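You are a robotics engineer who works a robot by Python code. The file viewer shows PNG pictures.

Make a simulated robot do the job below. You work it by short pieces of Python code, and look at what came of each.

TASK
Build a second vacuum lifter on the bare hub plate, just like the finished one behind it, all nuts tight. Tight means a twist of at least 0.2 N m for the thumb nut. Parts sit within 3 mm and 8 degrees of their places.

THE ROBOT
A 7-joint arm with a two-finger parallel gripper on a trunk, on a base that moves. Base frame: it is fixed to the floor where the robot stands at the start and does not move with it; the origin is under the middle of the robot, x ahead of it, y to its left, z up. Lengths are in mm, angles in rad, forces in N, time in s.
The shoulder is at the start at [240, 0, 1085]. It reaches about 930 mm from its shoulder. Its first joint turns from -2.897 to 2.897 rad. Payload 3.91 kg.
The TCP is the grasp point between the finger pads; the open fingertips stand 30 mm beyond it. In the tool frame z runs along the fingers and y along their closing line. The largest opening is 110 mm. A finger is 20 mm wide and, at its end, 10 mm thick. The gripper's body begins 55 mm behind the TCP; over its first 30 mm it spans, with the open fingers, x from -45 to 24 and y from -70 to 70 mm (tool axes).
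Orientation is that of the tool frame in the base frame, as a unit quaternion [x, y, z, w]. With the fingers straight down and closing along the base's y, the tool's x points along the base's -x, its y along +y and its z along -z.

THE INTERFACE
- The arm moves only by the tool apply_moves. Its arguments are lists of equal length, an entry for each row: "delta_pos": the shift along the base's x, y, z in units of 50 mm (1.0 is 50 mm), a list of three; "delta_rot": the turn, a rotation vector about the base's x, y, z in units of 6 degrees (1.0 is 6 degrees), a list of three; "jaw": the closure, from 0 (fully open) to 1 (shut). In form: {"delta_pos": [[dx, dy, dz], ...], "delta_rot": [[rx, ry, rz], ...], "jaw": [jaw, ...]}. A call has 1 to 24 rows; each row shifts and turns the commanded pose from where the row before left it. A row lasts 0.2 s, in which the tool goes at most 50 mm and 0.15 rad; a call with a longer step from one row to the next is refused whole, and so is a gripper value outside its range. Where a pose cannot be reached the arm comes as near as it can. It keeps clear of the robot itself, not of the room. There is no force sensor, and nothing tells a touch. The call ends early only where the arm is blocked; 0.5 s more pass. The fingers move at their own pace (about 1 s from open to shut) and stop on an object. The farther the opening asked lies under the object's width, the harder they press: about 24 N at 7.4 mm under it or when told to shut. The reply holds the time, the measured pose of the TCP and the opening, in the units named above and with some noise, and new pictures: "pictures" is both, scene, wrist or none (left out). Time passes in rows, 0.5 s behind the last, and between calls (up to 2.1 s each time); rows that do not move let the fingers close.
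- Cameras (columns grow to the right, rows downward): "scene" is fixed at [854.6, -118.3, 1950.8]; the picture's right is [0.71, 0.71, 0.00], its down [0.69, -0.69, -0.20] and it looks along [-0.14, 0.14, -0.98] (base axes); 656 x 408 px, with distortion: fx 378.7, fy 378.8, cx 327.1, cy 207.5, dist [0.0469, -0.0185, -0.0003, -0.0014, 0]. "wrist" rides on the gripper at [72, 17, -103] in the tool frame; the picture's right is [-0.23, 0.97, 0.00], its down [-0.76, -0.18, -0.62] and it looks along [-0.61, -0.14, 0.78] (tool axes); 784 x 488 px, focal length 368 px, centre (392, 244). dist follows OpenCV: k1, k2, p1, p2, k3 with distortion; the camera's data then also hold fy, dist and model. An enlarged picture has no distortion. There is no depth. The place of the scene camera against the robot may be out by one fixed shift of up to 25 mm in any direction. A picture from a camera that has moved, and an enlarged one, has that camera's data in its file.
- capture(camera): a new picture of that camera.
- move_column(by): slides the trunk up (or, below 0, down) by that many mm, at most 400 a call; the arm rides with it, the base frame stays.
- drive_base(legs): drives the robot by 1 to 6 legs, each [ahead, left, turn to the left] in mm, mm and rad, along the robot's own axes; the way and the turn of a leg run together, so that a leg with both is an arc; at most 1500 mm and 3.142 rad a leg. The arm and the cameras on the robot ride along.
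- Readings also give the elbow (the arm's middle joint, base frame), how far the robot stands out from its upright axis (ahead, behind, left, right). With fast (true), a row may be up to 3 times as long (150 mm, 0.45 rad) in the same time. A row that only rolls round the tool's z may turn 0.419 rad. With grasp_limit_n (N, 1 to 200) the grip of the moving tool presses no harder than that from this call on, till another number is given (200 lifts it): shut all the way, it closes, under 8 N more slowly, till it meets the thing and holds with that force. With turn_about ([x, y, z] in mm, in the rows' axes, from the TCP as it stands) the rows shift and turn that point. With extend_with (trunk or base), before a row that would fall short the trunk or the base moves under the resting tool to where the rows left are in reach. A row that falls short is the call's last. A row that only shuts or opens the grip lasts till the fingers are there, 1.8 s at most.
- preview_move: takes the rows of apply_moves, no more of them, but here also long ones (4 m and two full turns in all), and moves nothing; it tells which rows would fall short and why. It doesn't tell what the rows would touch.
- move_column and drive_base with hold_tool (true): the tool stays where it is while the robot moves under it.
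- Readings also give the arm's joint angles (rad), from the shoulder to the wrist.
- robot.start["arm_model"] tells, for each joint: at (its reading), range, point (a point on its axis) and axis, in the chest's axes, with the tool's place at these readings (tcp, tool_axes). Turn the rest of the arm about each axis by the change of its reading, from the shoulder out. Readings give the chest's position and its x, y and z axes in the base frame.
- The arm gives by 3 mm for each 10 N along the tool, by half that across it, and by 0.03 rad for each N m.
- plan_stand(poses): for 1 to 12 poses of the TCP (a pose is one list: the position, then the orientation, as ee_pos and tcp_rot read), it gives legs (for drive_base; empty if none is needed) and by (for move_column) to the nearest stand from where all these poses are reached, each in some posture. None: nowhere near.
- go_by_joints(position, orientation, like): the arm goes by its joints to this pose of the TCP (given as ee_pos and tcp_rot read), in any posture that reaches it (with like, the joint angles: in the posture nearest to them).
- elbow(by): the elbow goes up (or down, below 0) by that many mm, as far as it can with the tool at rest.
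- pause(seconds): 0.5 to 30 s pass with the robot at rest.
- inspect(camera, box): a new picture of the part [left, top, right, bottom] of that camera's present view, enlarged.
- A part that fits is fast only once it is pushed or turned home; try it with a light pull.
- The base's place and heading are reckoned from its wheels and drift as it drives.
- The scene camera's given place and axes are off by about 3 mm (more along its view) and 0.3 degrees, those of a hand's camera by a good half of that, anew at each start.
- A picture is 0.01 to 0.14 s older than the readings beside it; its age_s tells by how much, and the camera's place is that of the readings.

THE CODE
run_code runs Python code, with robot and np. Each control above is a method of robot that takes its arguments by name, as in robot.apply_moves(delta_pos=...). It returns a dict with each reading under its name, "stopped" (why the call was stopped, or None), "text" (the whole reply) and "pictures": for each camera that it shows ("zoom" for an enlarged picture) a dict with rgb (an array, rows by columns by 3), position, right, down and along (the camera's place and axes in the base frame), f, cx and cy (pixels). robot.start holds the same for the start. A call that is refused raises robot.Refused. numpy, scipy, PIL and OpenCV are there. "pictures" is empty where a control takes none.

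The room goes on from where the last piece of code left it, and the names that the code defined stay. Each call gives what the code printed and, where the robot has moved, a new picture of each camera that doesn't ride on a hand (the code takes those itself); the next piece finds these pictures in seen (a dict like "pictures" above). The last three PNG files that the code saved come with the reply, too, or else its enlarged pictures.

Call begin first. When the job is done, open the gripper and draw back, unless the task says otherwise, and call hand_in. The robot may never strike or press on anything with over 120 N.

Request:
begin()

```text
The code runs in /workdir/runs/start0.
clock: 0.0
ee_pos: [476.9, 286.6, 1156.0]
tcp_rot: [0.0, 1.0, 0.001, 0.0]
finger_gap: 110.1
joint angles: [0.213, 1.948, -1.038, 1.95, -0.998, 1.878, -1.211]
elbow: [568.0, -39.2, 1234.4]
trunk travel left (down, up): [-600.0, 82.0]
robot x, y, heading: [-0.7, -2.9, 0.001]
stands out: [641.0, 340.0, 357.0, 340.0]
chest position: [139.2, -0.1, 1084.6]
chest axes: [[1.0, 0.0, 0.0], [0.0, 1.0, 0.0], [0.0, 0.0, 1.0]]
at 0 s; pictures: scene
```

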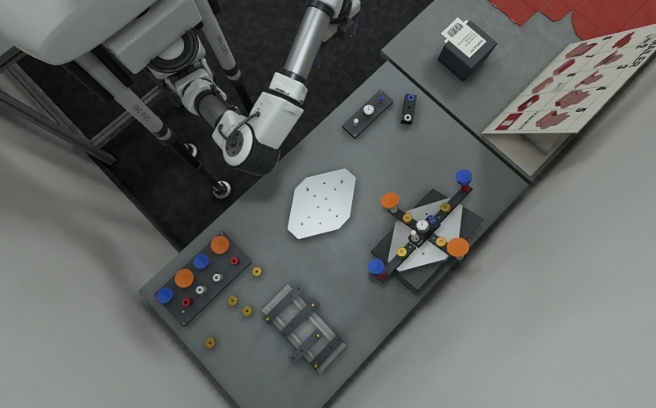

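```python
print(robot.start.keys())
for k,v in robot.start.items():
    if k!='pictures': print(k,v)
for k,v in robot.start['pictures'].items():
    print(k,{a:b for a,b in v.items() if a!='rgb'})
from PIL import Image
def save(p,name):
    Image.fromarray(p['rgb']).save(name)
r=robot.inspect(camera='scene',box=[350,150,500,300]); save(r['pictures']['zoom'],'a.png'); print(r['text'])
r=robot.inspect(camera='scene',box=[135,220,365,390]); save(r['pictures']['zoom'],'b.png')
r=robot.inspect(camera='scene',box=[275,75,445,245]); save(r['pictures']['zoom'],'c.png')
print({a:b for a,b in r['pictures']['zoom'].items() if a!='rgb'}, r['pictures']['zoom']['rgb'].shape)
```

```text
dict_keys(['stopped', 'text', 'clock', 'ee_pos', 'tcp_rot', 'finger_gap', 'joint angles', 'elbow', 'trunk travel left (down, up)', 'robot x, y, heading', 'stands out', 'chest position', 'chest axes', 'pictures', 'arm_model'])
stopped None
text clock: 0.0
ee_pos: [476.9, 286.6, 1156.0]
tcp_rot: [0.0, 1.0, 0.001, 0.0]
finger_gap: 110.1
joint angles: [0.213, 1.948, -1.038, 1.95, -0.998, 1.878, -1.211]
elbow: [568.0, -39.2, 1234.4]
trunk travel left (down, up): [-600.0, 82.0]
robot x, y, heading: [-0.7, -2.9, 0.001]
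stands out: [641.0, 340.0, 357.0, 340.0]
chest position: [139.2, -0.1, 1084.6]
chest axes: [[1.0, 0.0, 0.0], [0.0, 1.0, 0.0], [0.0, 0.0, 1.0]]
clock 0.0
ee_pos [476.9, 286.6, 1156.0]
tcp_rot [0.0, 1.0, 0.001, 0.0]
finger_gap 110.1
joint angles [0.213, 1.948, -1.038, 1.95, -0.998, 1.878, -1.211]
elbow [568.0, -39.2, 1234.4]
trunk travel left (down, up) [-600.0, 82.0]
robot x, y, heading [-0.7, -2.9, 0.001]
stands out [641.0, 340.0, 357.0, 340.0]
chest position [139.2, -0.1, 1084.6]
chest axes [[1.0, 0.0, 0.0], [0.0, 1.0, 0.0], [0.0, 0.0, 1.0]]
arm_model {'at': [0.21345, 1.94866, -1.03917, 1.94901, -0.99798, 1.8771, -1.21126], 'range': [[-2.86234, 2.86234], [-1.15192, 2.16421], [-2.56563, 2.56563], [0.03491, 2.56563], [-2.86234, 2.86234], [-2.00713, 2.00713], [-3.00197, 3.00197]], 'point': [[100.0, 0.0, 100.0], [100.0, 0.0, 0.0], [198.1, -21.3, 39.8], [427.0, -39.8, 149.4], [418.1, 68.1, 202.4], [336.0, 286.5, 276.3], [336.0, 286.5, 206.3]], 'axis': [[0.0, 0.0, -1.0], [-0.2119, -0.9773, 0.0], [0.9084, -0.1969, 0.3689], [-0.4182, -0.4281, 0.8012], [-0.3356, 0.8924, 0.3017], [-0.936, -0.3519, 0.0], [0.0, 0.0001, -1.0]], 'slides': [False, False, False, False, False, False, False], 'tcp': [336.0, 286.5, 71.3], 'tool_axes': [[-1.0, -0.0001, 0.0], [-0.0001, 1.0, 0.0001], [0.0, 0.0001, -1.0]]}
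scene {'position': array([ 854.6, -118.3, 1950.8]), 'right': array([0.707 , 0.7073, 0.    ]), 'down': array([ 0.6928, -0.6925, -0.201 ]), 'along': array([-0.1422,  0.1421, -0.9796]), 'f': 378.7, 'cx': 327.1, 'cy': 207.5, 'fy': 378.8, 'dist': array([ 0.0469, -0.0185, -0.0003, -0.0014,  0.    ]), 'model': 'radial', 'age_s': 0.119}
wrist {'position': array([ 402.7,  303.3, 1260.5]), 'right': array([ 0.2268,  0.974 , -0.0014]), 'down': array([ 0.7621, -0.1765,  0.623 ]), 'along': array([ 0.6065, -0.1423, -0.7823]), 'f': 368.0, 'cx': 392.0, 'cy': 244.0, 'age_s': 0.113}
2.75 times; it has an f, cx and cy of its own
{'position': array([ 854.6, -118.3, 1950.8]), 'right': array([0.707 , 0.7073, 0.    ]), 'down': array([ 0.6928, -0.6925, -0.201 ]), 'along': array([-0.1422,  0.1421, -0.9796]), 'f': 921.5, 'cx': 248.2, 'cy': 320.4, 'age_s': 0.119} (412, 656, 3)
at 0 s; pictures: a.png, b.png, c.png
```

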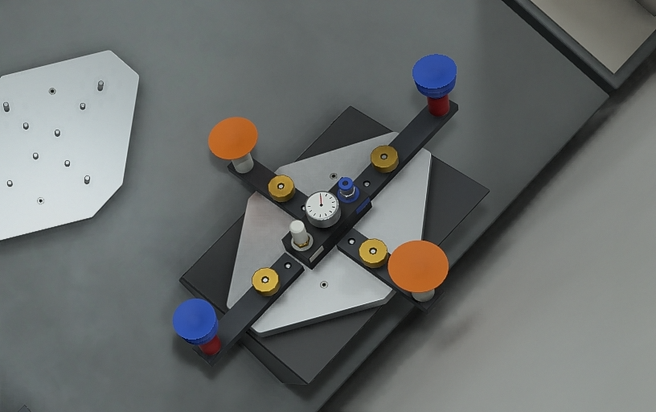

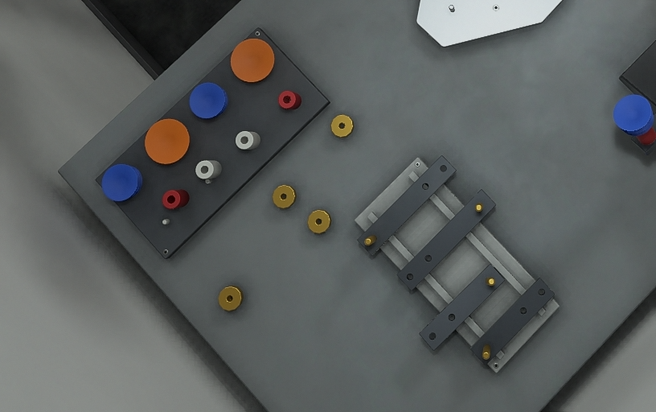

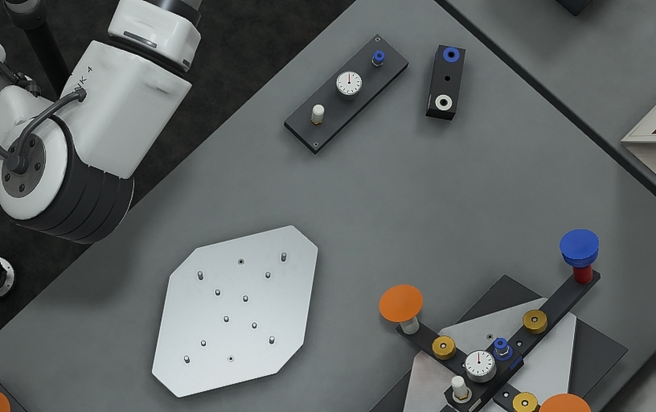

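```python
def zoom(cam,box,name,scale=1):
    r=robot.inspect(camera=cam,box=box); p=r['pictures']['zoom']
    im=Image.fromarray(p['rgb'])
    if scale!=1: im=im.resize((int(im.width*scale),int(im.height*scale)),Image.LANCZOS)
    im.save(name); return p
z1=zoom('scene',[370,200,480,268],'a.png',2)
z2=zoom('scene',[400,160,510,228],'b.png',2)
z3=zoom('scene',[350,230,460,298],'c.png',2)
```

```text
at 0 s; pictures: a.png, b.png, c.png
```

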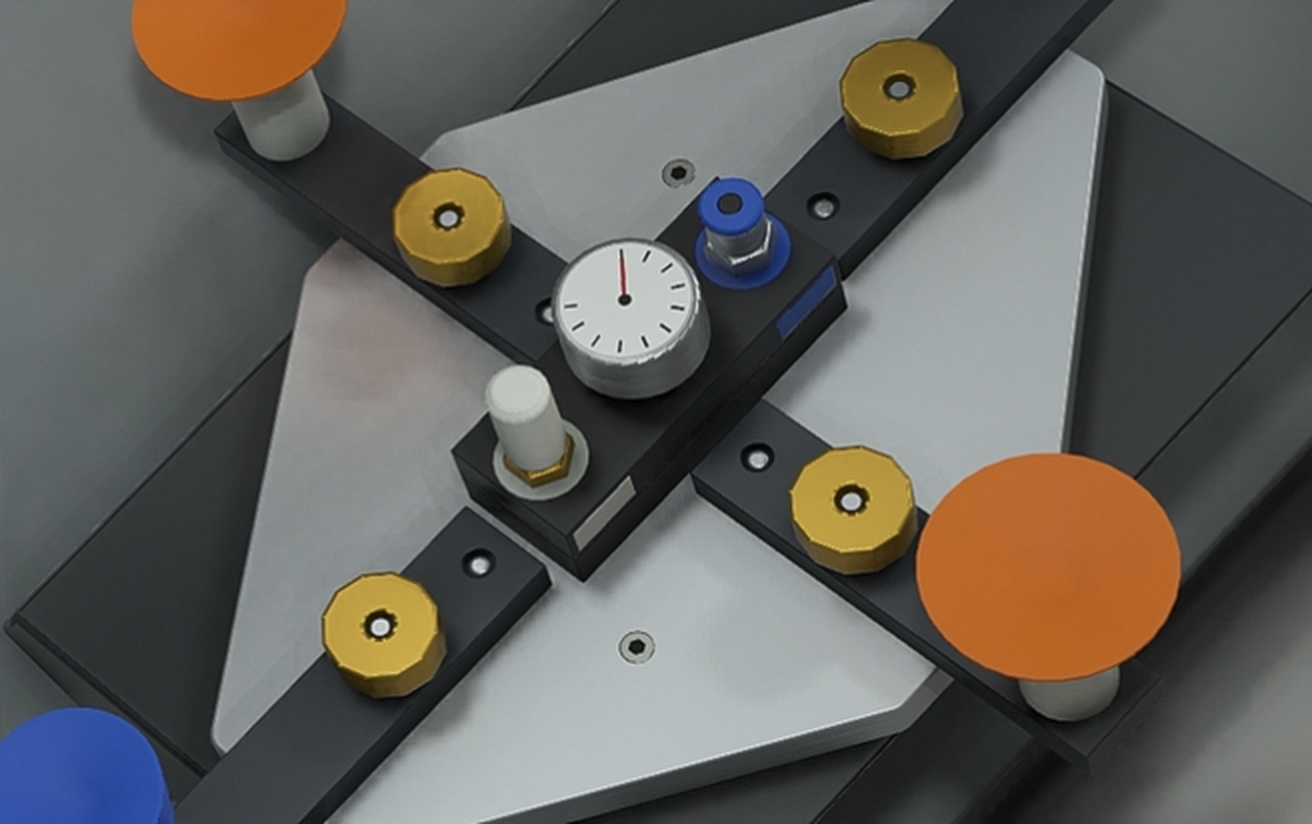

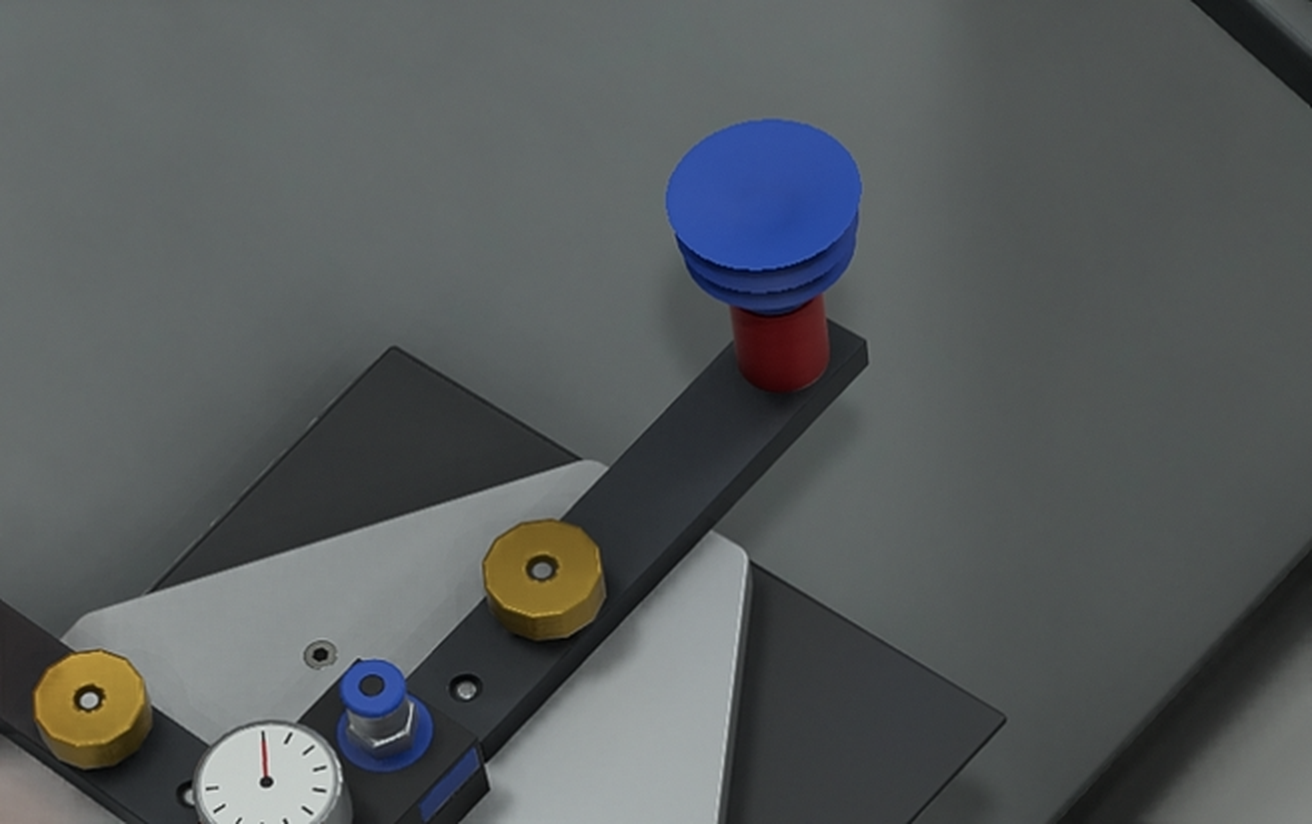

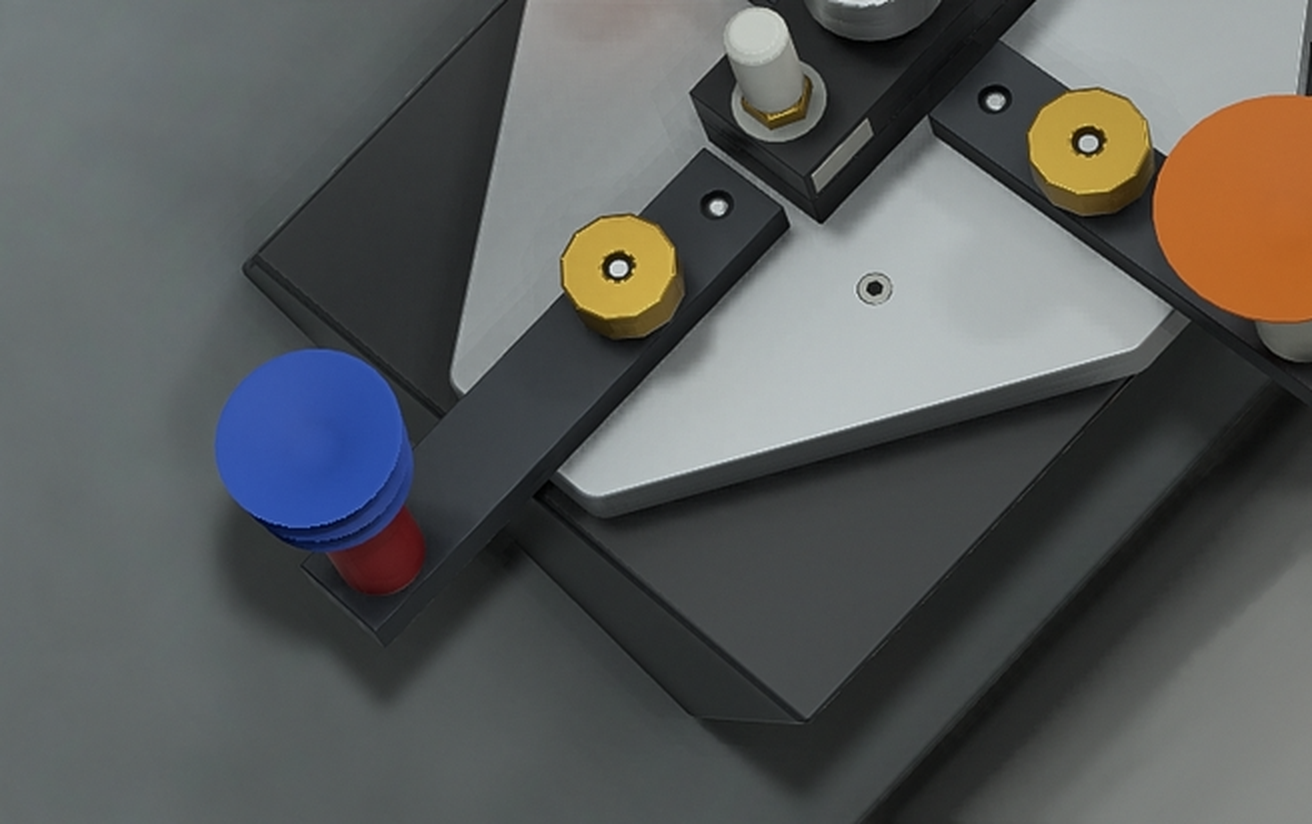

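```python
z4=zoom('scene',[265,165,385,240],'a.png',2)
z5=zoom('scene',[325,80,435,148],'b.png',2)
z6=zoom('scene',[230,280,385,376],'c.png',2)
```

```text
at 0 s; pictures: a.png, b.png, c.png
```

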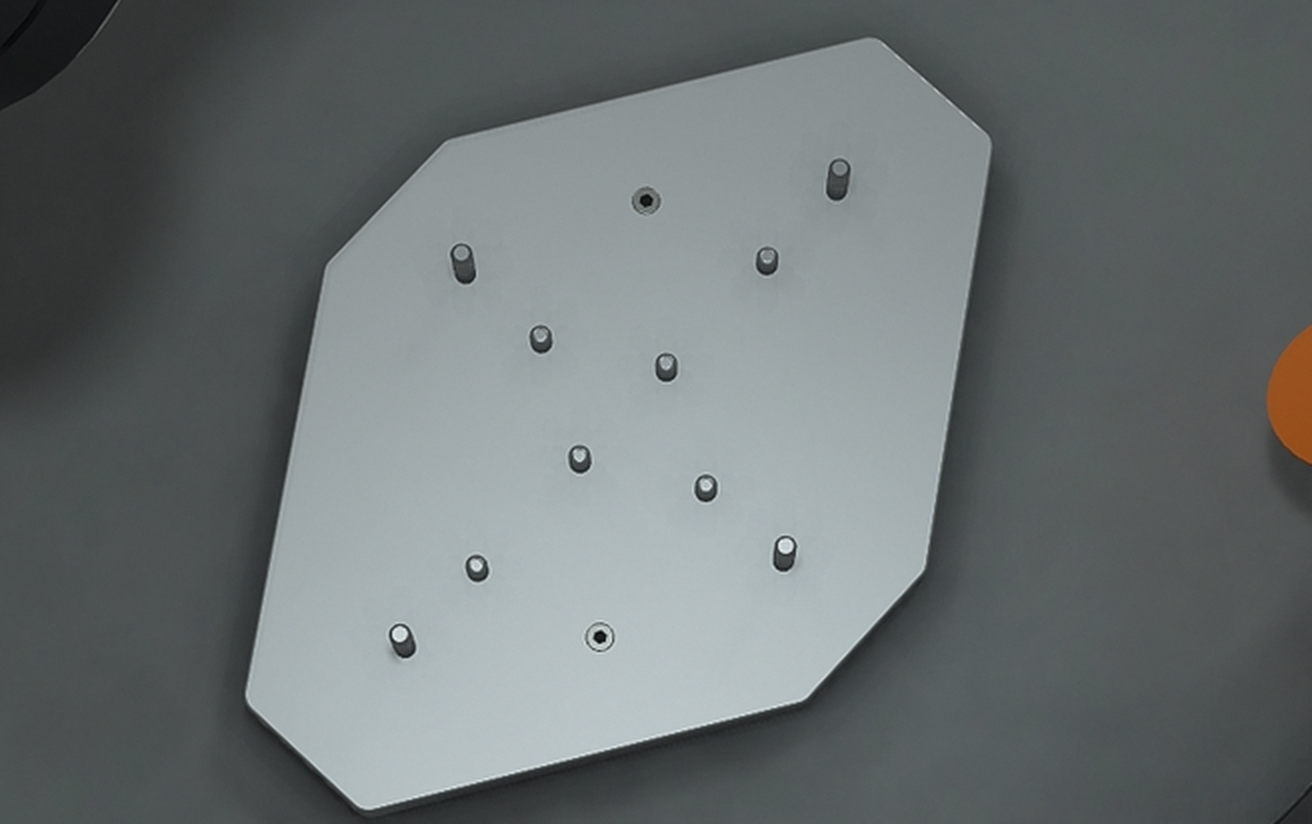

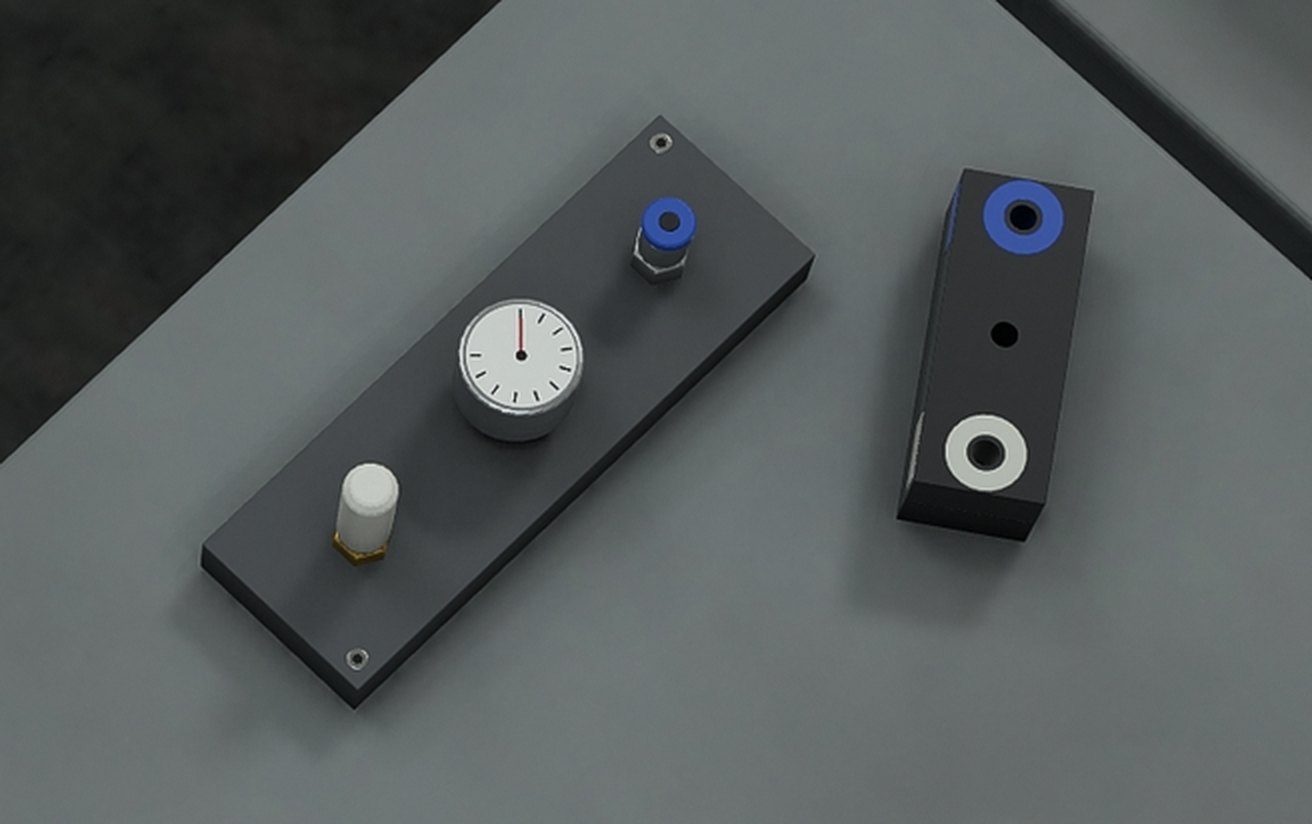

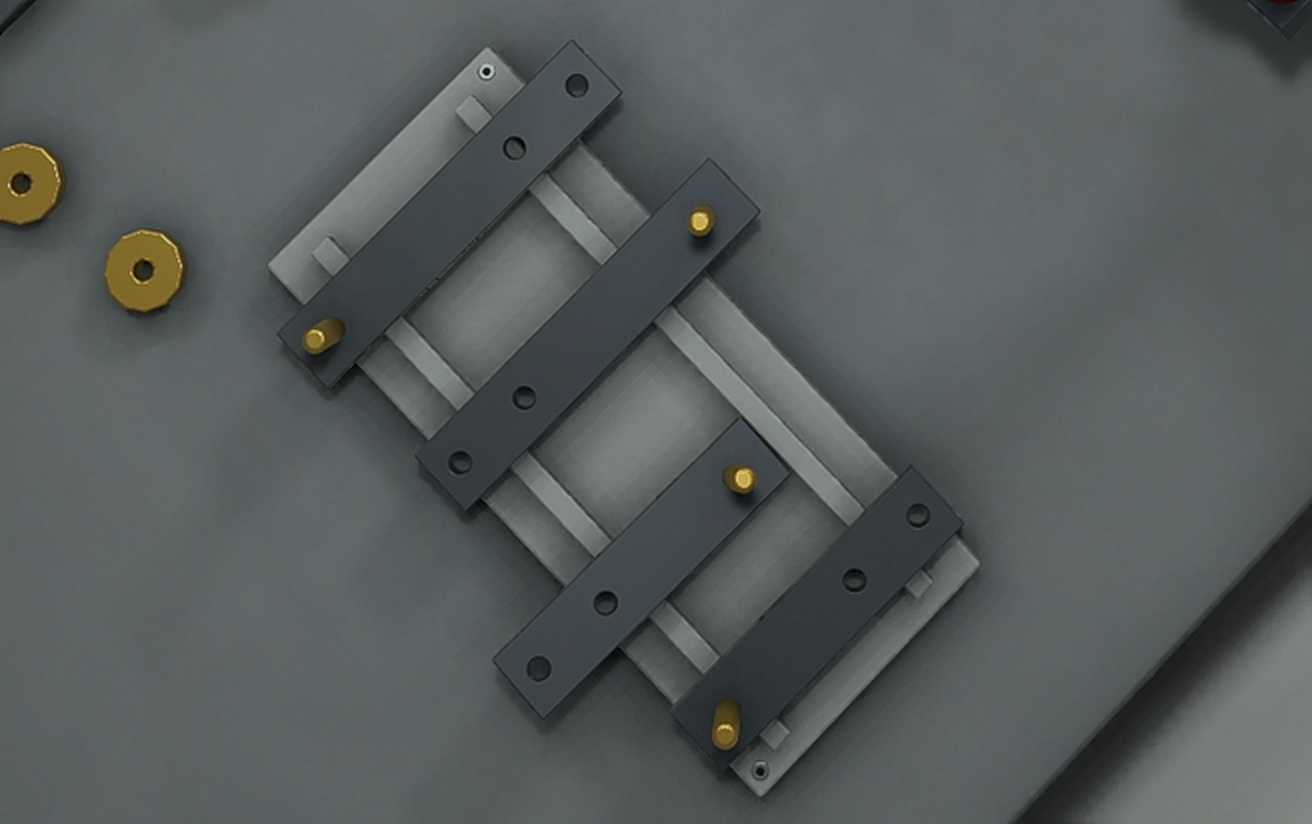

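```python
z7=zoom('scene',[140,228,275,332],'a.png',2)
r=robot.capture(camera='wrist'); save(r['pictures']['wrist'],'b.png')
z8=zoom('scene',[460,10,656,190],'c.png',2)
```

```text
at 0 s; pictures: a.png, b.png, c.png
```

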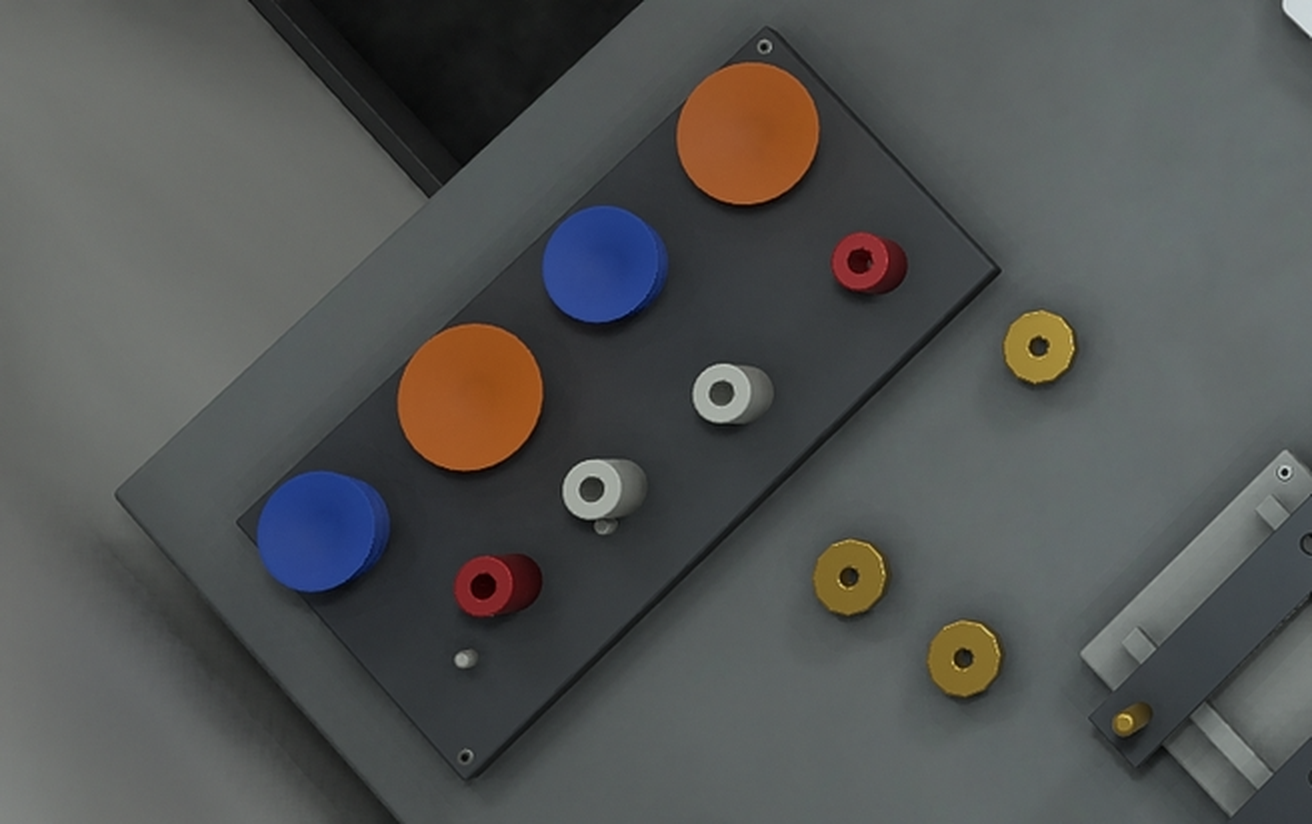

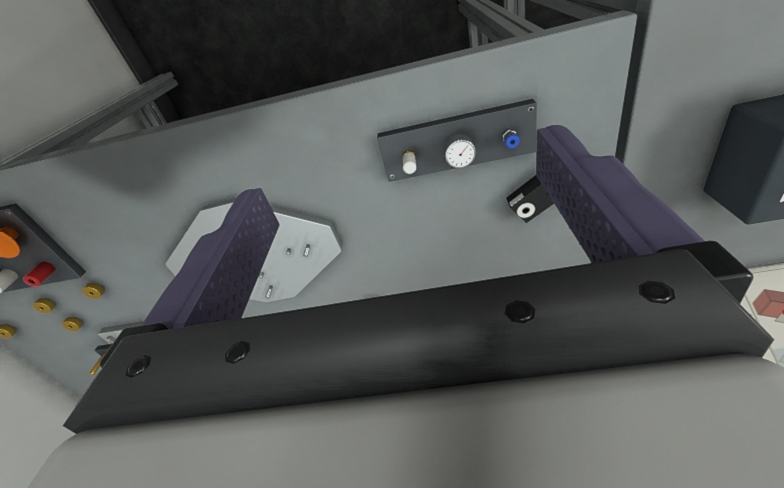

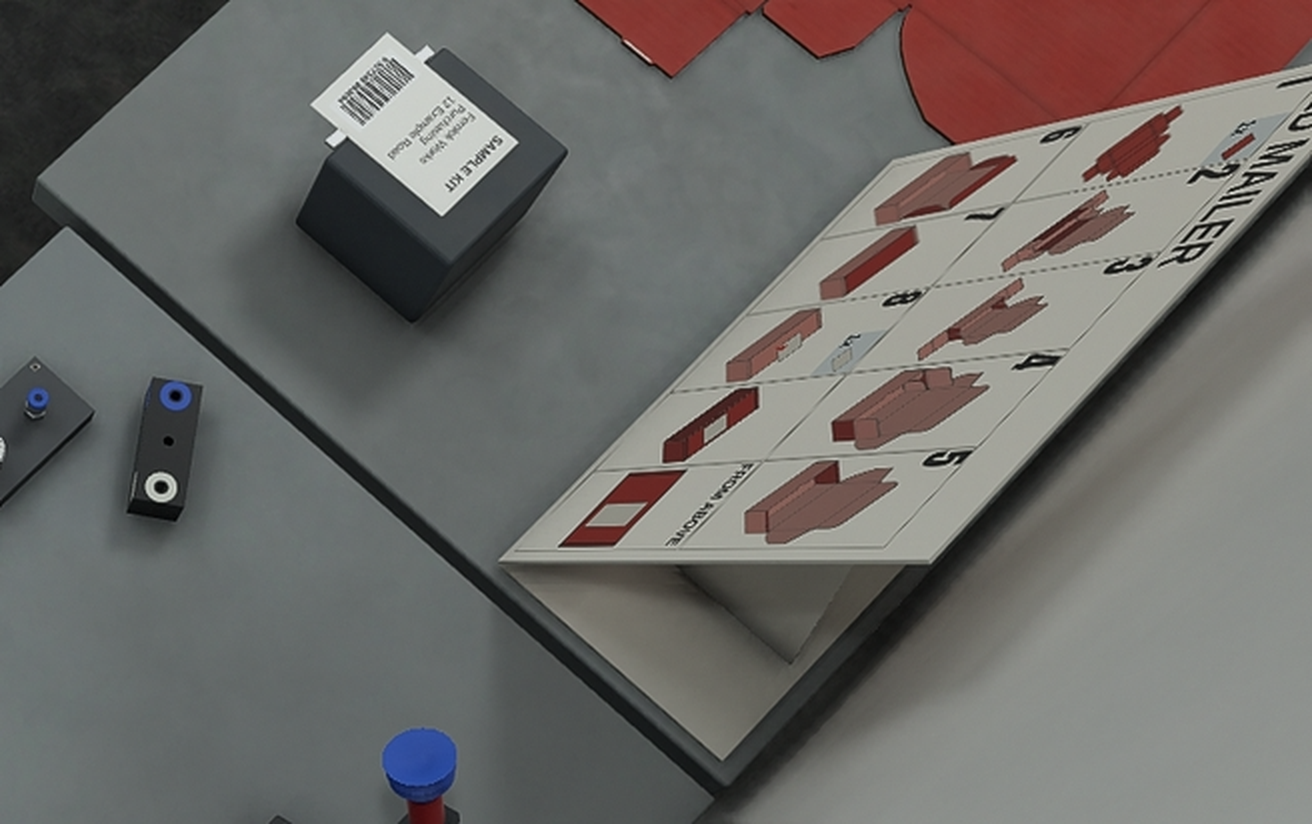

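```python
import cv2
from scipy.spatial.transform import Rotation as Rot
np.set_printoptions(precision=2,suppress=True,linewidth=150)
def camR(p):
    M=np.array([p['right'],p['down'],p['along']],float).T
    U,S,Vt=np.linalg.svd(M); return U@Vt
def ray(p,u,v):
    if 'dist' in p and p['dist'] is not None:
        K=np.array([[p['f'],0,p['cx']],[0,p.get('fy',p['f']),p['cy']],[0,0,1]])
        x,y=cv2.undistortPoints(np.array([[[u,v]]],float),K,np.array(p['dist'],float))[0,0]
    else:
        x=(u-p['cx'])/p['f']; y=(v-p['cy'])/p['f']
    d=camR(p)@np.array([x,y,1.]); return np.array(p['position'],float),d/np.linalg.norm(d)
def onz(p,u,v,z):
    o,d=ray(p,u,v); return o+d*(z-o[2])/d[2]
def tri(rays):
    A=np.zeros((3,3));b=np.zeros(3)
    for o,d in rays:
        P=np.eye(3)-np.outer(d,d);A+=P;b+=P@o
    X=np.linalg.solve(A,b)
    return X,[float(np.round(np.linalg.norm(np.cross(X-o,d)),2)) for o,d in rays]
def proj(p,X):
    c=camR(p).T@(np.array(X,float)-p['position'])
    return np.array([p['cx']+p['f']*c[0]/c[2],p['cy']+p['f']*c[1]/c[2]])
w0=r['pictures']['wrist']
print(tri([ray(w0,460,153),ray(z5,521/2,355/2)]))
print(tri([ray(w0,531,109),ray(z5,660/2,143/2)]))
print(tri([ray(w0,392,177),ray(z5,357/2,659/2)]))
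print(tri([ray(w0,94,290),ray(z7,1039/2,346/2)]))
print(tri([ray(w0,526,210),ray(z5,986/2,452/2)]))
print(robot.preview_move.__doc__)
print([a for a in dir(robot) if not a.startswith('_')])
```

```text
(array([579.07, 333.7 , 900.31]), [0.97, 0.97])
(array([557.89, 411.49, 878.61]), [1.45, 1.45])
(array([601.5 , 254.97, 878.01]), [1.56, 1.56])
(array([ 689.64, -229.57,  868.81]), [2.47, 2.47])
(array([676.58, 403.44, 887.56]), [1.33, 1.33])
None
['Refused', 'start']
at 0 s; pictures: none, as the robot has not moved
```

```python
def S(p,u,v,z): return onz(p,u/2,v/2,z)
print('plate studs top')
for n,(u,v) in dict(sA=(840,168),pA=(767,256),sB=(461,252),pB=(541,334),c1=(666,362),c2=(580,454),pC=(706,484),sC=(786,546),pD=(477,564),sD=(400,633)).items():
    print(n,S(z4,u,v,885))
print('arms')
for u,v in [(577,85),(514,147),(315,341),(701,221),(524,397),(459,462),(743,479),(605,602),(538,668),(918,515),(854,580),(725,735)]:
    print(S(z6,u,v,885))
print('cups')
for u,v in [(748,133),(600,264),(470,397),(318,531),(860,261),(721,392),(591,489),(483,586)]:
    print(S(z7,u,v,900))
print('nuts')
for u,v in [(1039,346),(849,576),(963,658)]:
    print(S(z7,u,v,870))
print(onz(robot.start['pictures']['scene'],210,343,870))
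print('ref')
for u,v in [(899,89),(448,217),(850,501),(380,627),(625,299)]:
    print(S(z1,u,v,920))
```

```text
plate studs top
sA [673.02 124.06 885.  ]
pA [676.3   93.13 885.  ]
sB [618.13  36.49 885.  ]
pB [649.06  35.8  885.  ]
c1 [677.78  53.8  885.  ]
c2 [679.36  20.3  885.  ]
pC [708.43  38.02 885.  ]
sC [734.9   41.11 885.  ]
pD [681.19 -19.38 885.  ]
sD [680.06 -46.34 885.  ]
arms
[ 805.52 -180.68  885.  ]
[ 805.2  -208.66  885.  ]
[ 803.77 -295.29  885.  ]
[ 864.33 -182.24  885.  ]
[ 863.21 -260.06  885.  ]
[ 862.88 -288.3   885.  ]
[ 930.07 -228.35  885.  ]
[ 925.65 -284.91  885.  ]
[ 924.86 -313.37  885.  ]
[ 976.8  -196.94  885.  ]
[ 976.26 -225.    885.  ]
[ 980.2  -285.86  885.  ]
cups
[ 566.8  -249.68  900.  ]
[ 564.49 -316.14  900.  ]
[ 567.11 -377.54  900.  ]
[ 564.64 -443.37  900.  ]
[ 627.32 -251.83  900.  ]
[ 626.7  -315.53  900.  ]
[ 619.72 -368.53  900.  ]
[ 618.1  -415.58  900.  ]
nuts
[ 687.77 -230.9   870.  ]
[ 698.98 -331.6   870.  ]
[ 747.46 -322.21  870.  ]
[ 738.39 -446.94  870.  ]
ref
[935.48 263.42 920.  ]
[882.05 167.43 920.  ]
[990.99 183.75 920.  ]
[934.88  87.25 920.  ]
[923.66 182.07 920.  ]
at 0 s; pictures: none, as the robot has not moved
```

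```python
sc0=robot.start['pictures']['scene']
for uv in [(139,291),(386,61),(528,184),(328,405),(238,406)]:
    print(onz(sc0,*uv,858))
R0=Rot.from_quat([0,1,0,0])
def Rdown(yaw): # yaw deg: 0 = camera on robot side
    return Rot.from_euler('z',yaw,degrees=True)*R0
def pose(p,R): return [float(x) for x in p]+[float(x) for x in R.as_quat()]
poses=[pose([977,-235,880],Rdown(90)),pose([977,-235,1000],Rdown(90)),pose([927,-280,880],Rdown(-90)),pose([565,-445,880],Rdown(0)),pose([560,400,880],Rdown(0)),pose([676,400,880],Rdown(45)),pose([680,40,880],Rdown(0)),pose([738,-447,880],Rdown(0)),pose([560,40,950],Rdown(0))]
r=robot.plan_stand(poses=poses); print(r)
```

```text
[ 494.   -497.47  858.  ]
[492.73 508.17 858.  ]
[1065.69  510.13  858.  ]
[1073.65 -333.4   858.  ]
[ 907.35 -501.45  858.  ]
{'stopped': None, 'text': 'legs: [[225.0, -75.0, 0.0]]\nby: -200.0', 'legs': [[225.0, -75.0, 0.0]], 'by': -200.0, 'pictures': {}}
at 0 s; pictures: scene
```

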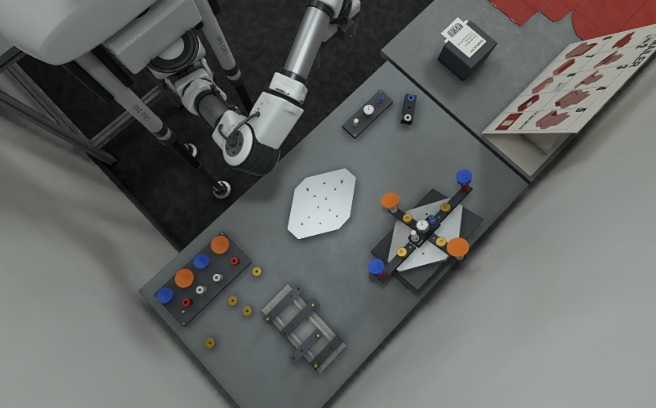

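```python
zoom('scene',[0,0,400,260],'a.png',2)
am=robot.start['arm_model']
q0=np.array(am['at']); AX=np.array(am['axis']); PT=np.array(am['point']); RNG=np.array(am['range'])
AX=AX/np.linalg.norm(AX,axis=1)[:,None]
T0R=np.array(am['tool_axes']).T; T0p=np.array(am['tcp'])
def fk(q,chest):
    R=np.eye(3); t=np.zeros(3); pts=[]
    for i in range(7):
        pts.append(R@PT[i]+t+chest)
        Ri=Rot.from_rotvec(AX[i]*(q[i]-q0[i])).as_matrix()
        ti=PT[i]-Ri@PT[i]
        t=R@ti+t; R=R@Ri
    return R@T0p+t+chest, Rot.from_matrix(R@T0R), pts
print(fk(np.array(robot.start['joint angles']),np.array(robot.start['chest position'])))
print(fk(np.zeros(7),np.zeros(3))[0],fk(np.zeros(7),np.zeros(3))[1].as_matrix(),fk(np.zeros(7),np.zeros(3))[2])
```

```text
(array([ 474.82,  286.25, 1155.97]), Rotation.from_matrix(array([[-1., -0.,  0.],
                            [-0.,  1.,  0.],
                            [-0.,  0., -1.]])), [array([ 239.2,   -0.1, 1184.6]), array([ 239.2,   -0.1, 1084.6]), array([ 337.34,  -21.36, 1124.33]), array([ 566.3 ,  -39.79, 1233.82]), array([ 557.22,   68.05, 1286.9 ]), array([ 474.75,  286.26, 1360.97]), array([ 474.77,  286.25, 1290.97])])
[  99.88    0.01 -925.  ] [[-1.  0.  0.]
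 [ 0.  1.  0.]
 [-0.  0. -1.]] [array([100.,   0., 100.]), array([100.,   0.,   0.]), array([  99.96,   -0.03, -107.99]), array([ 135.23,   -0.03, -359.99]), array([  99.95,   -0.02, -475.25]), array([  99.87,    0.01, -720.  ]), array([  99.88,    0.01, -790.  ])]
at 0 s; pictures: a.png
```

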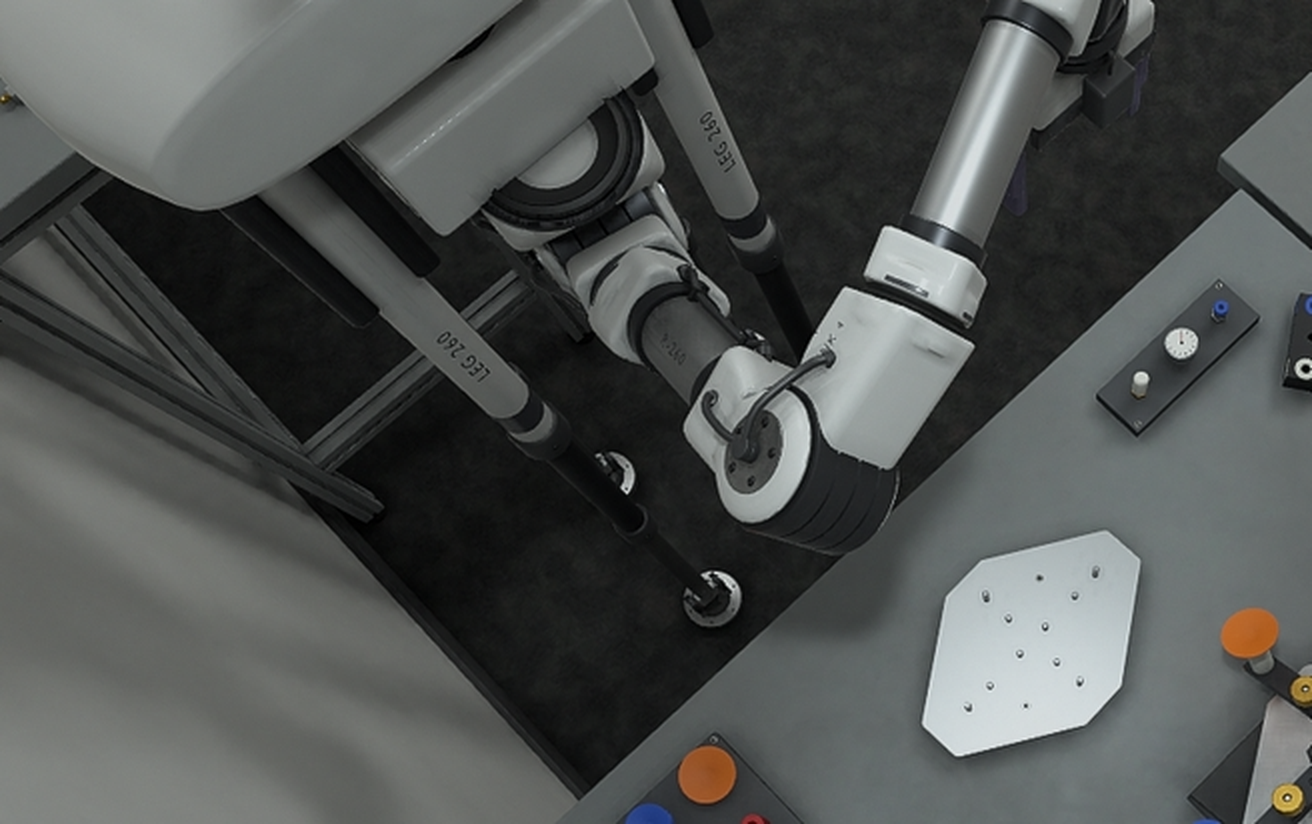

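```python
class G: pass
st=G(); st.p=np.array(robot.start['ee_pos']); st.R=Rot.from_quat(robot.start['tcp_rot']); st.jaw=0.0; st.last=robot.start
def upd(r):
    st.last=r
    return r
def meas(r=None):
    r=r or st.last
    return np.array(r['ee_pos'],float),Rot.from_quat(r['tcp_rot'])
def yawof(R):
    M=(R*R0.inv()).as_matrix(); return np.degrees(np.arctan2(M[1,0],M[0,0]))
def show(r=None):
    r=r or st.last
    p,R=meas(r)
    print('t',r['clock'],'p',p,'yaw %.2f'%yawof(R),'dp',p-st.p,'dR(deg)',np.degrees((R*st.R.inv()).as_rotvec()),'gap',r['finger_gap'],'q',r['joint angles'],'elb',r['elbow'],'chestz',r['chest position'][2],'STOP' if r['stopped'] else '',r['stopped'] or '')
def rows_to(p,R,step=35,rstep=0.12,p0=None,Rs=None,rv=None):
    p0=st.p if p0 is None else p0; Rs=st.R if Rs is None else Rs
    d=np.array(p,float)-p0
    if rv is None: rv=(R*Rs.inv()).as_rotvec()
    n=max(1,int(np.ceil(max(np.linalg.norm(d)/step,np.linalg.norm(rv)/rstep)-1e-9)))
    return [d/n]*n,[rv/n]*n
def send(dps,drs,jaws,pictures='none',**kw):
    r=None
    for i in range(0,len(dps),24):
        a=dps[i:i+24]; b=drs[i:i+24]; j=jaws[i:i+24]
        r=robot.apply_moves(delta_pos=[[float(x)/50 for x in d] for d in a],delta_rot=[[float(np.degrees(x))/6 for x in d] for d in b],jaw=[float(x) for x in j],pictures=pictures if i+24>=len(dps) else 'none',**kw)
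        upd(r); st.jaw=j[-1]
        for d,w in zip(a,b):
            st.p=st.p+d; st.R=Rot.from_rotvec(w)*st.R
        if r['stopped']:
            print('STOPPED',r['text']); st.p,st.R=meas(r); raise RuntimeError('stopped')
    return r
def move(p=None,R=None,step=35,rstep=0.12,jaw=None,pictures='none',rv=None,quiet=False,**kw):
    if p is None: p=st.p
    if R is None: R=st.R
    if isinstance(R,(int,float)): R=Rdown(R)
    a,b=rows_to(p,R,step,rstep,rv=rv)
    r=send(a,b,[st.jaw if jaw is None else jaw]*len(a),pictures,**kw)
    if not quiet: show(r)
    return r
def prev(p,R):
    if isinstance(R,(int,float)): R=Rdown(R)
    a,b=rows_to(p,R,60,0.2)
    r=robot.preview_move(delta_pos=[[float(x)/50 for x in d] for d in a],delta_rot=[[float(np.degrees(x))/6 for x in d] for d in b],jaw=[st.jaw]*len(a))
    return r['text']
def wcap(name=None,scale=1):
    r=robot.capture(camera='wrist'); p=r['pictures']['wrist']
    if name:
        im=Image.fromarray(p['rgb'])
        if scale!=1: im=im.resize((int(im.width*scale),int(im.height*scale)),Image.LANCZOS)
        im.save(name)
    return p
print(prev([660,37,1030],0))
r=move([660,100,1100],0)
print(r['text'])
r=robot.capture(camera='wrist'); print(r['text'], r.keys())
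save(r['pictures']['wrist'],'a.png')
```

```text
every row is in reach
t 2.1 p [ 660.2   98.  1098.3] yaw 0.11 dp [ 0.2 -2.  -1.7] dR(deg) [0.23 0.11 0.11] gap 110.1 q [0.773, 1.873, -1.201, 1.871, -1.159, 1.813, -1.936] elb [504.4, -214.2, 1204.5] chestz 1082.7  
clock: 2.1
ee_pos: [660.2, 98.0, 1098.3]
tcp_rot: [-0.001, 1.0, 0.002, -0.001]
finger_gap: 110.1
joint angles: [0.773, 1.873, -1.201, 1.871, -1.159, 1.813, -1.936]
elbow: [504.4, -214.2, 1204.5]
joints allow a turn about the tool's z of: [5.061, -1.047]
trunk travel left (down, up): [-600.0, 82.0]
robot x, y, heading: [-0.7, -2.9, 0.001]
stands out: [707.0, 340.0, 340.0, 340.0]
chest position: [140.2, 0.5, 1082.7]
chest axes: [[1.0, 0.0001, 0.0001], [-0.0001, 1.0, -0.0001], [-0.0001, 0.0001, 1.0]]
taken dict_keys(['stopped', 'text', 'taken', 'pictures'])
at 2 s; pictures: scene, a.png
```

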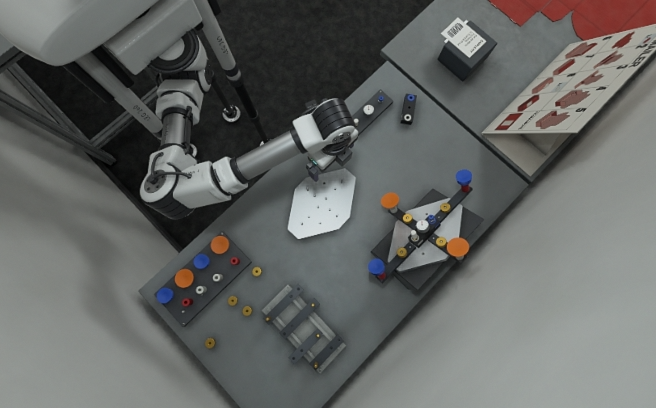

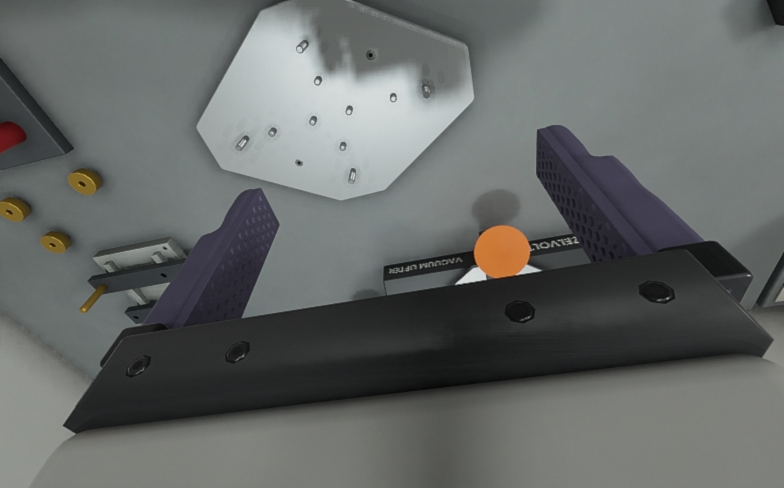

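```python
for i in range(4):
    r=upd(robot.pause(seconds=0.5)); show(r)
    p=wcap(); print('  cam',p['position'],p['along'].round(4).tolist(),p['right'].round(4).tolist())
Rp=Rot.from_euler('y',-25,degrees=True)*Rdown(0)
print(prev([740,170,1080],Rp))
move([740,170,1080],Rp)
w1=wcap('a.png',1.5)
```

```text
t 2.6 p [ 659.9   98.3 1098.5] yaw 0.00 dp [-0.1 -1.7 -1.5] dR(deg) [0.11 0.   0.  ] gap 110.1 q [0.771, 1.874, -1.201, 1.873, -1.159, 1.813, -1.934] elb [507.8, -212.7, 1202.3] chestz 1082.7  
  cam [ 585.2  115.3 1203.1] [0.6069, -0.1406, -0.7822] [0.2247, 0.9744, -0.0009]
t 3.1 p [ 659.9   98.3 1098.5] yaw 0.00 dp [-0.1 -1.7 -1.5] dR(deg) [0.11 0.   0.  ] gap 110.1 q [0.771, 1.874, -1.201, 1.873, -1.159, 1.813, -1.932] elb [507.8, -212.7, 1202.3] chestz 1082.7  
  cam [ 586.   117.  1202.1] [0.6079, -0.1396, -0.7816] [0.2242, 0.9745, 0.0004]
t 3.6 p [ 659.9   98.3 1098.5] yaw 0.00 dp [-0.1 -1.7 -1.5] dR(deg) [0.11 0.   0.  ] gap 110.1 q [0.771, 1.874, -1.201, 1.873, -1.159, 1.813, -1.932] elb [507.8, -212.7, 1202.3] chestz 1082.7  
  cam [ 586.1  117.  1202.1] [0.6078, -0.1396, -0.7817] [0.2243, 0.9745, 0.0004]
t 4.1 p [ 659.9   98.3 1098.5] yaw 0.00 dp [-0.1 -1.7 -1.5] dR(deg) [0.11 0.   0.  ] gap 110.1 q [0.771, 1.874, -1.201, 1.873, -1.159, 1.813, -1.932] elb [507.8, -212.7, 1202.3] chestz 1082.7  
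  cam [ 586.1  117.  1202.1] [0.6079, -0.1395, -0.7816] [0.2243, 0.9745, 0.0004]
every row is in reach
t 5.3 p [ 739.7  170.4 1080.6] yaw 0.15 dp [-0.3  0.4  0.6] dR(deg) [-0.14  0.29  0.09] gap 110.1 q [0.616, 1.918, -1.339, 1.873, -1.585, 1.564, -1.847] elb [535.7, -163.9, 1213.7] chestz 1082.7
at 5 s; pictures: scene, a.png
```

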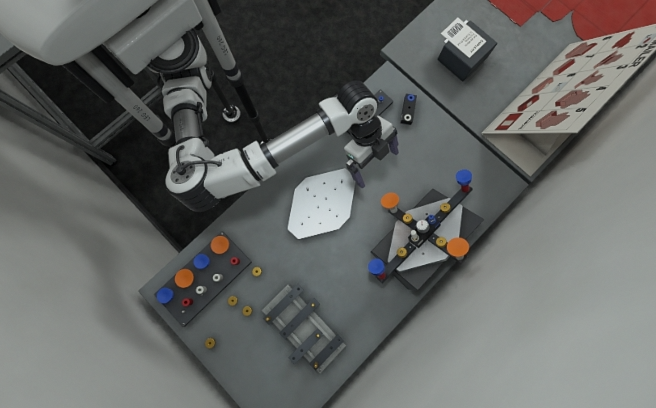

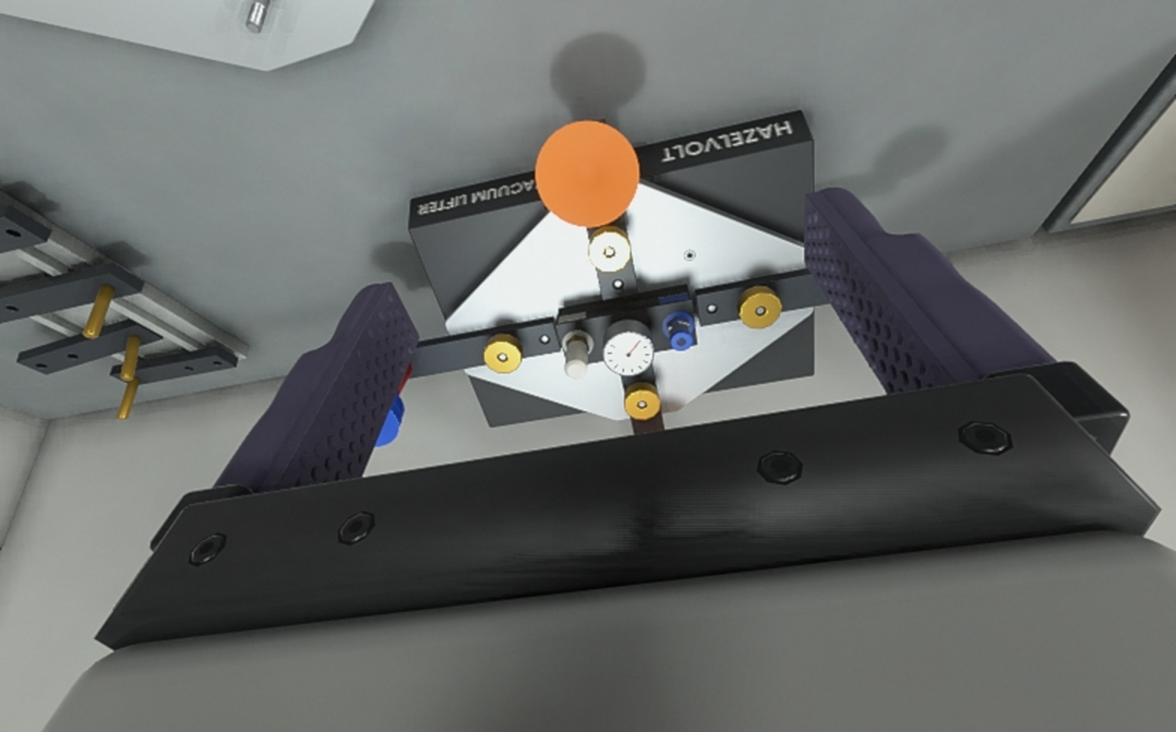

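```python
Rp=Rot.from_euler('y',-35,degrees=True)*Rdown(0)
print(prev([790,175,1110],Rp))
move([790,175,1110],Rp)
robot.pause(seconds=1)
w2=wcap('a.png',1.5)
wz2=zoom('wrist',[300,60,540,230],'b.png',1.5)
```

```text
every row is in reach
t 6.2 p [ 789.9  176.3 1109.7] yaw 0.13 dp [-0.1  1.3 -0.3] dR(deg) [-0.03  0.34  0.11] gap 110.1 q [0.576, 1.899, -1.326, 1.794, -1.77, 1.538, -1.892] elb [542.1, -154.6, 1210.6] chestz 1086.1
at 7 s; pictures: scene, a.png, b.png
```

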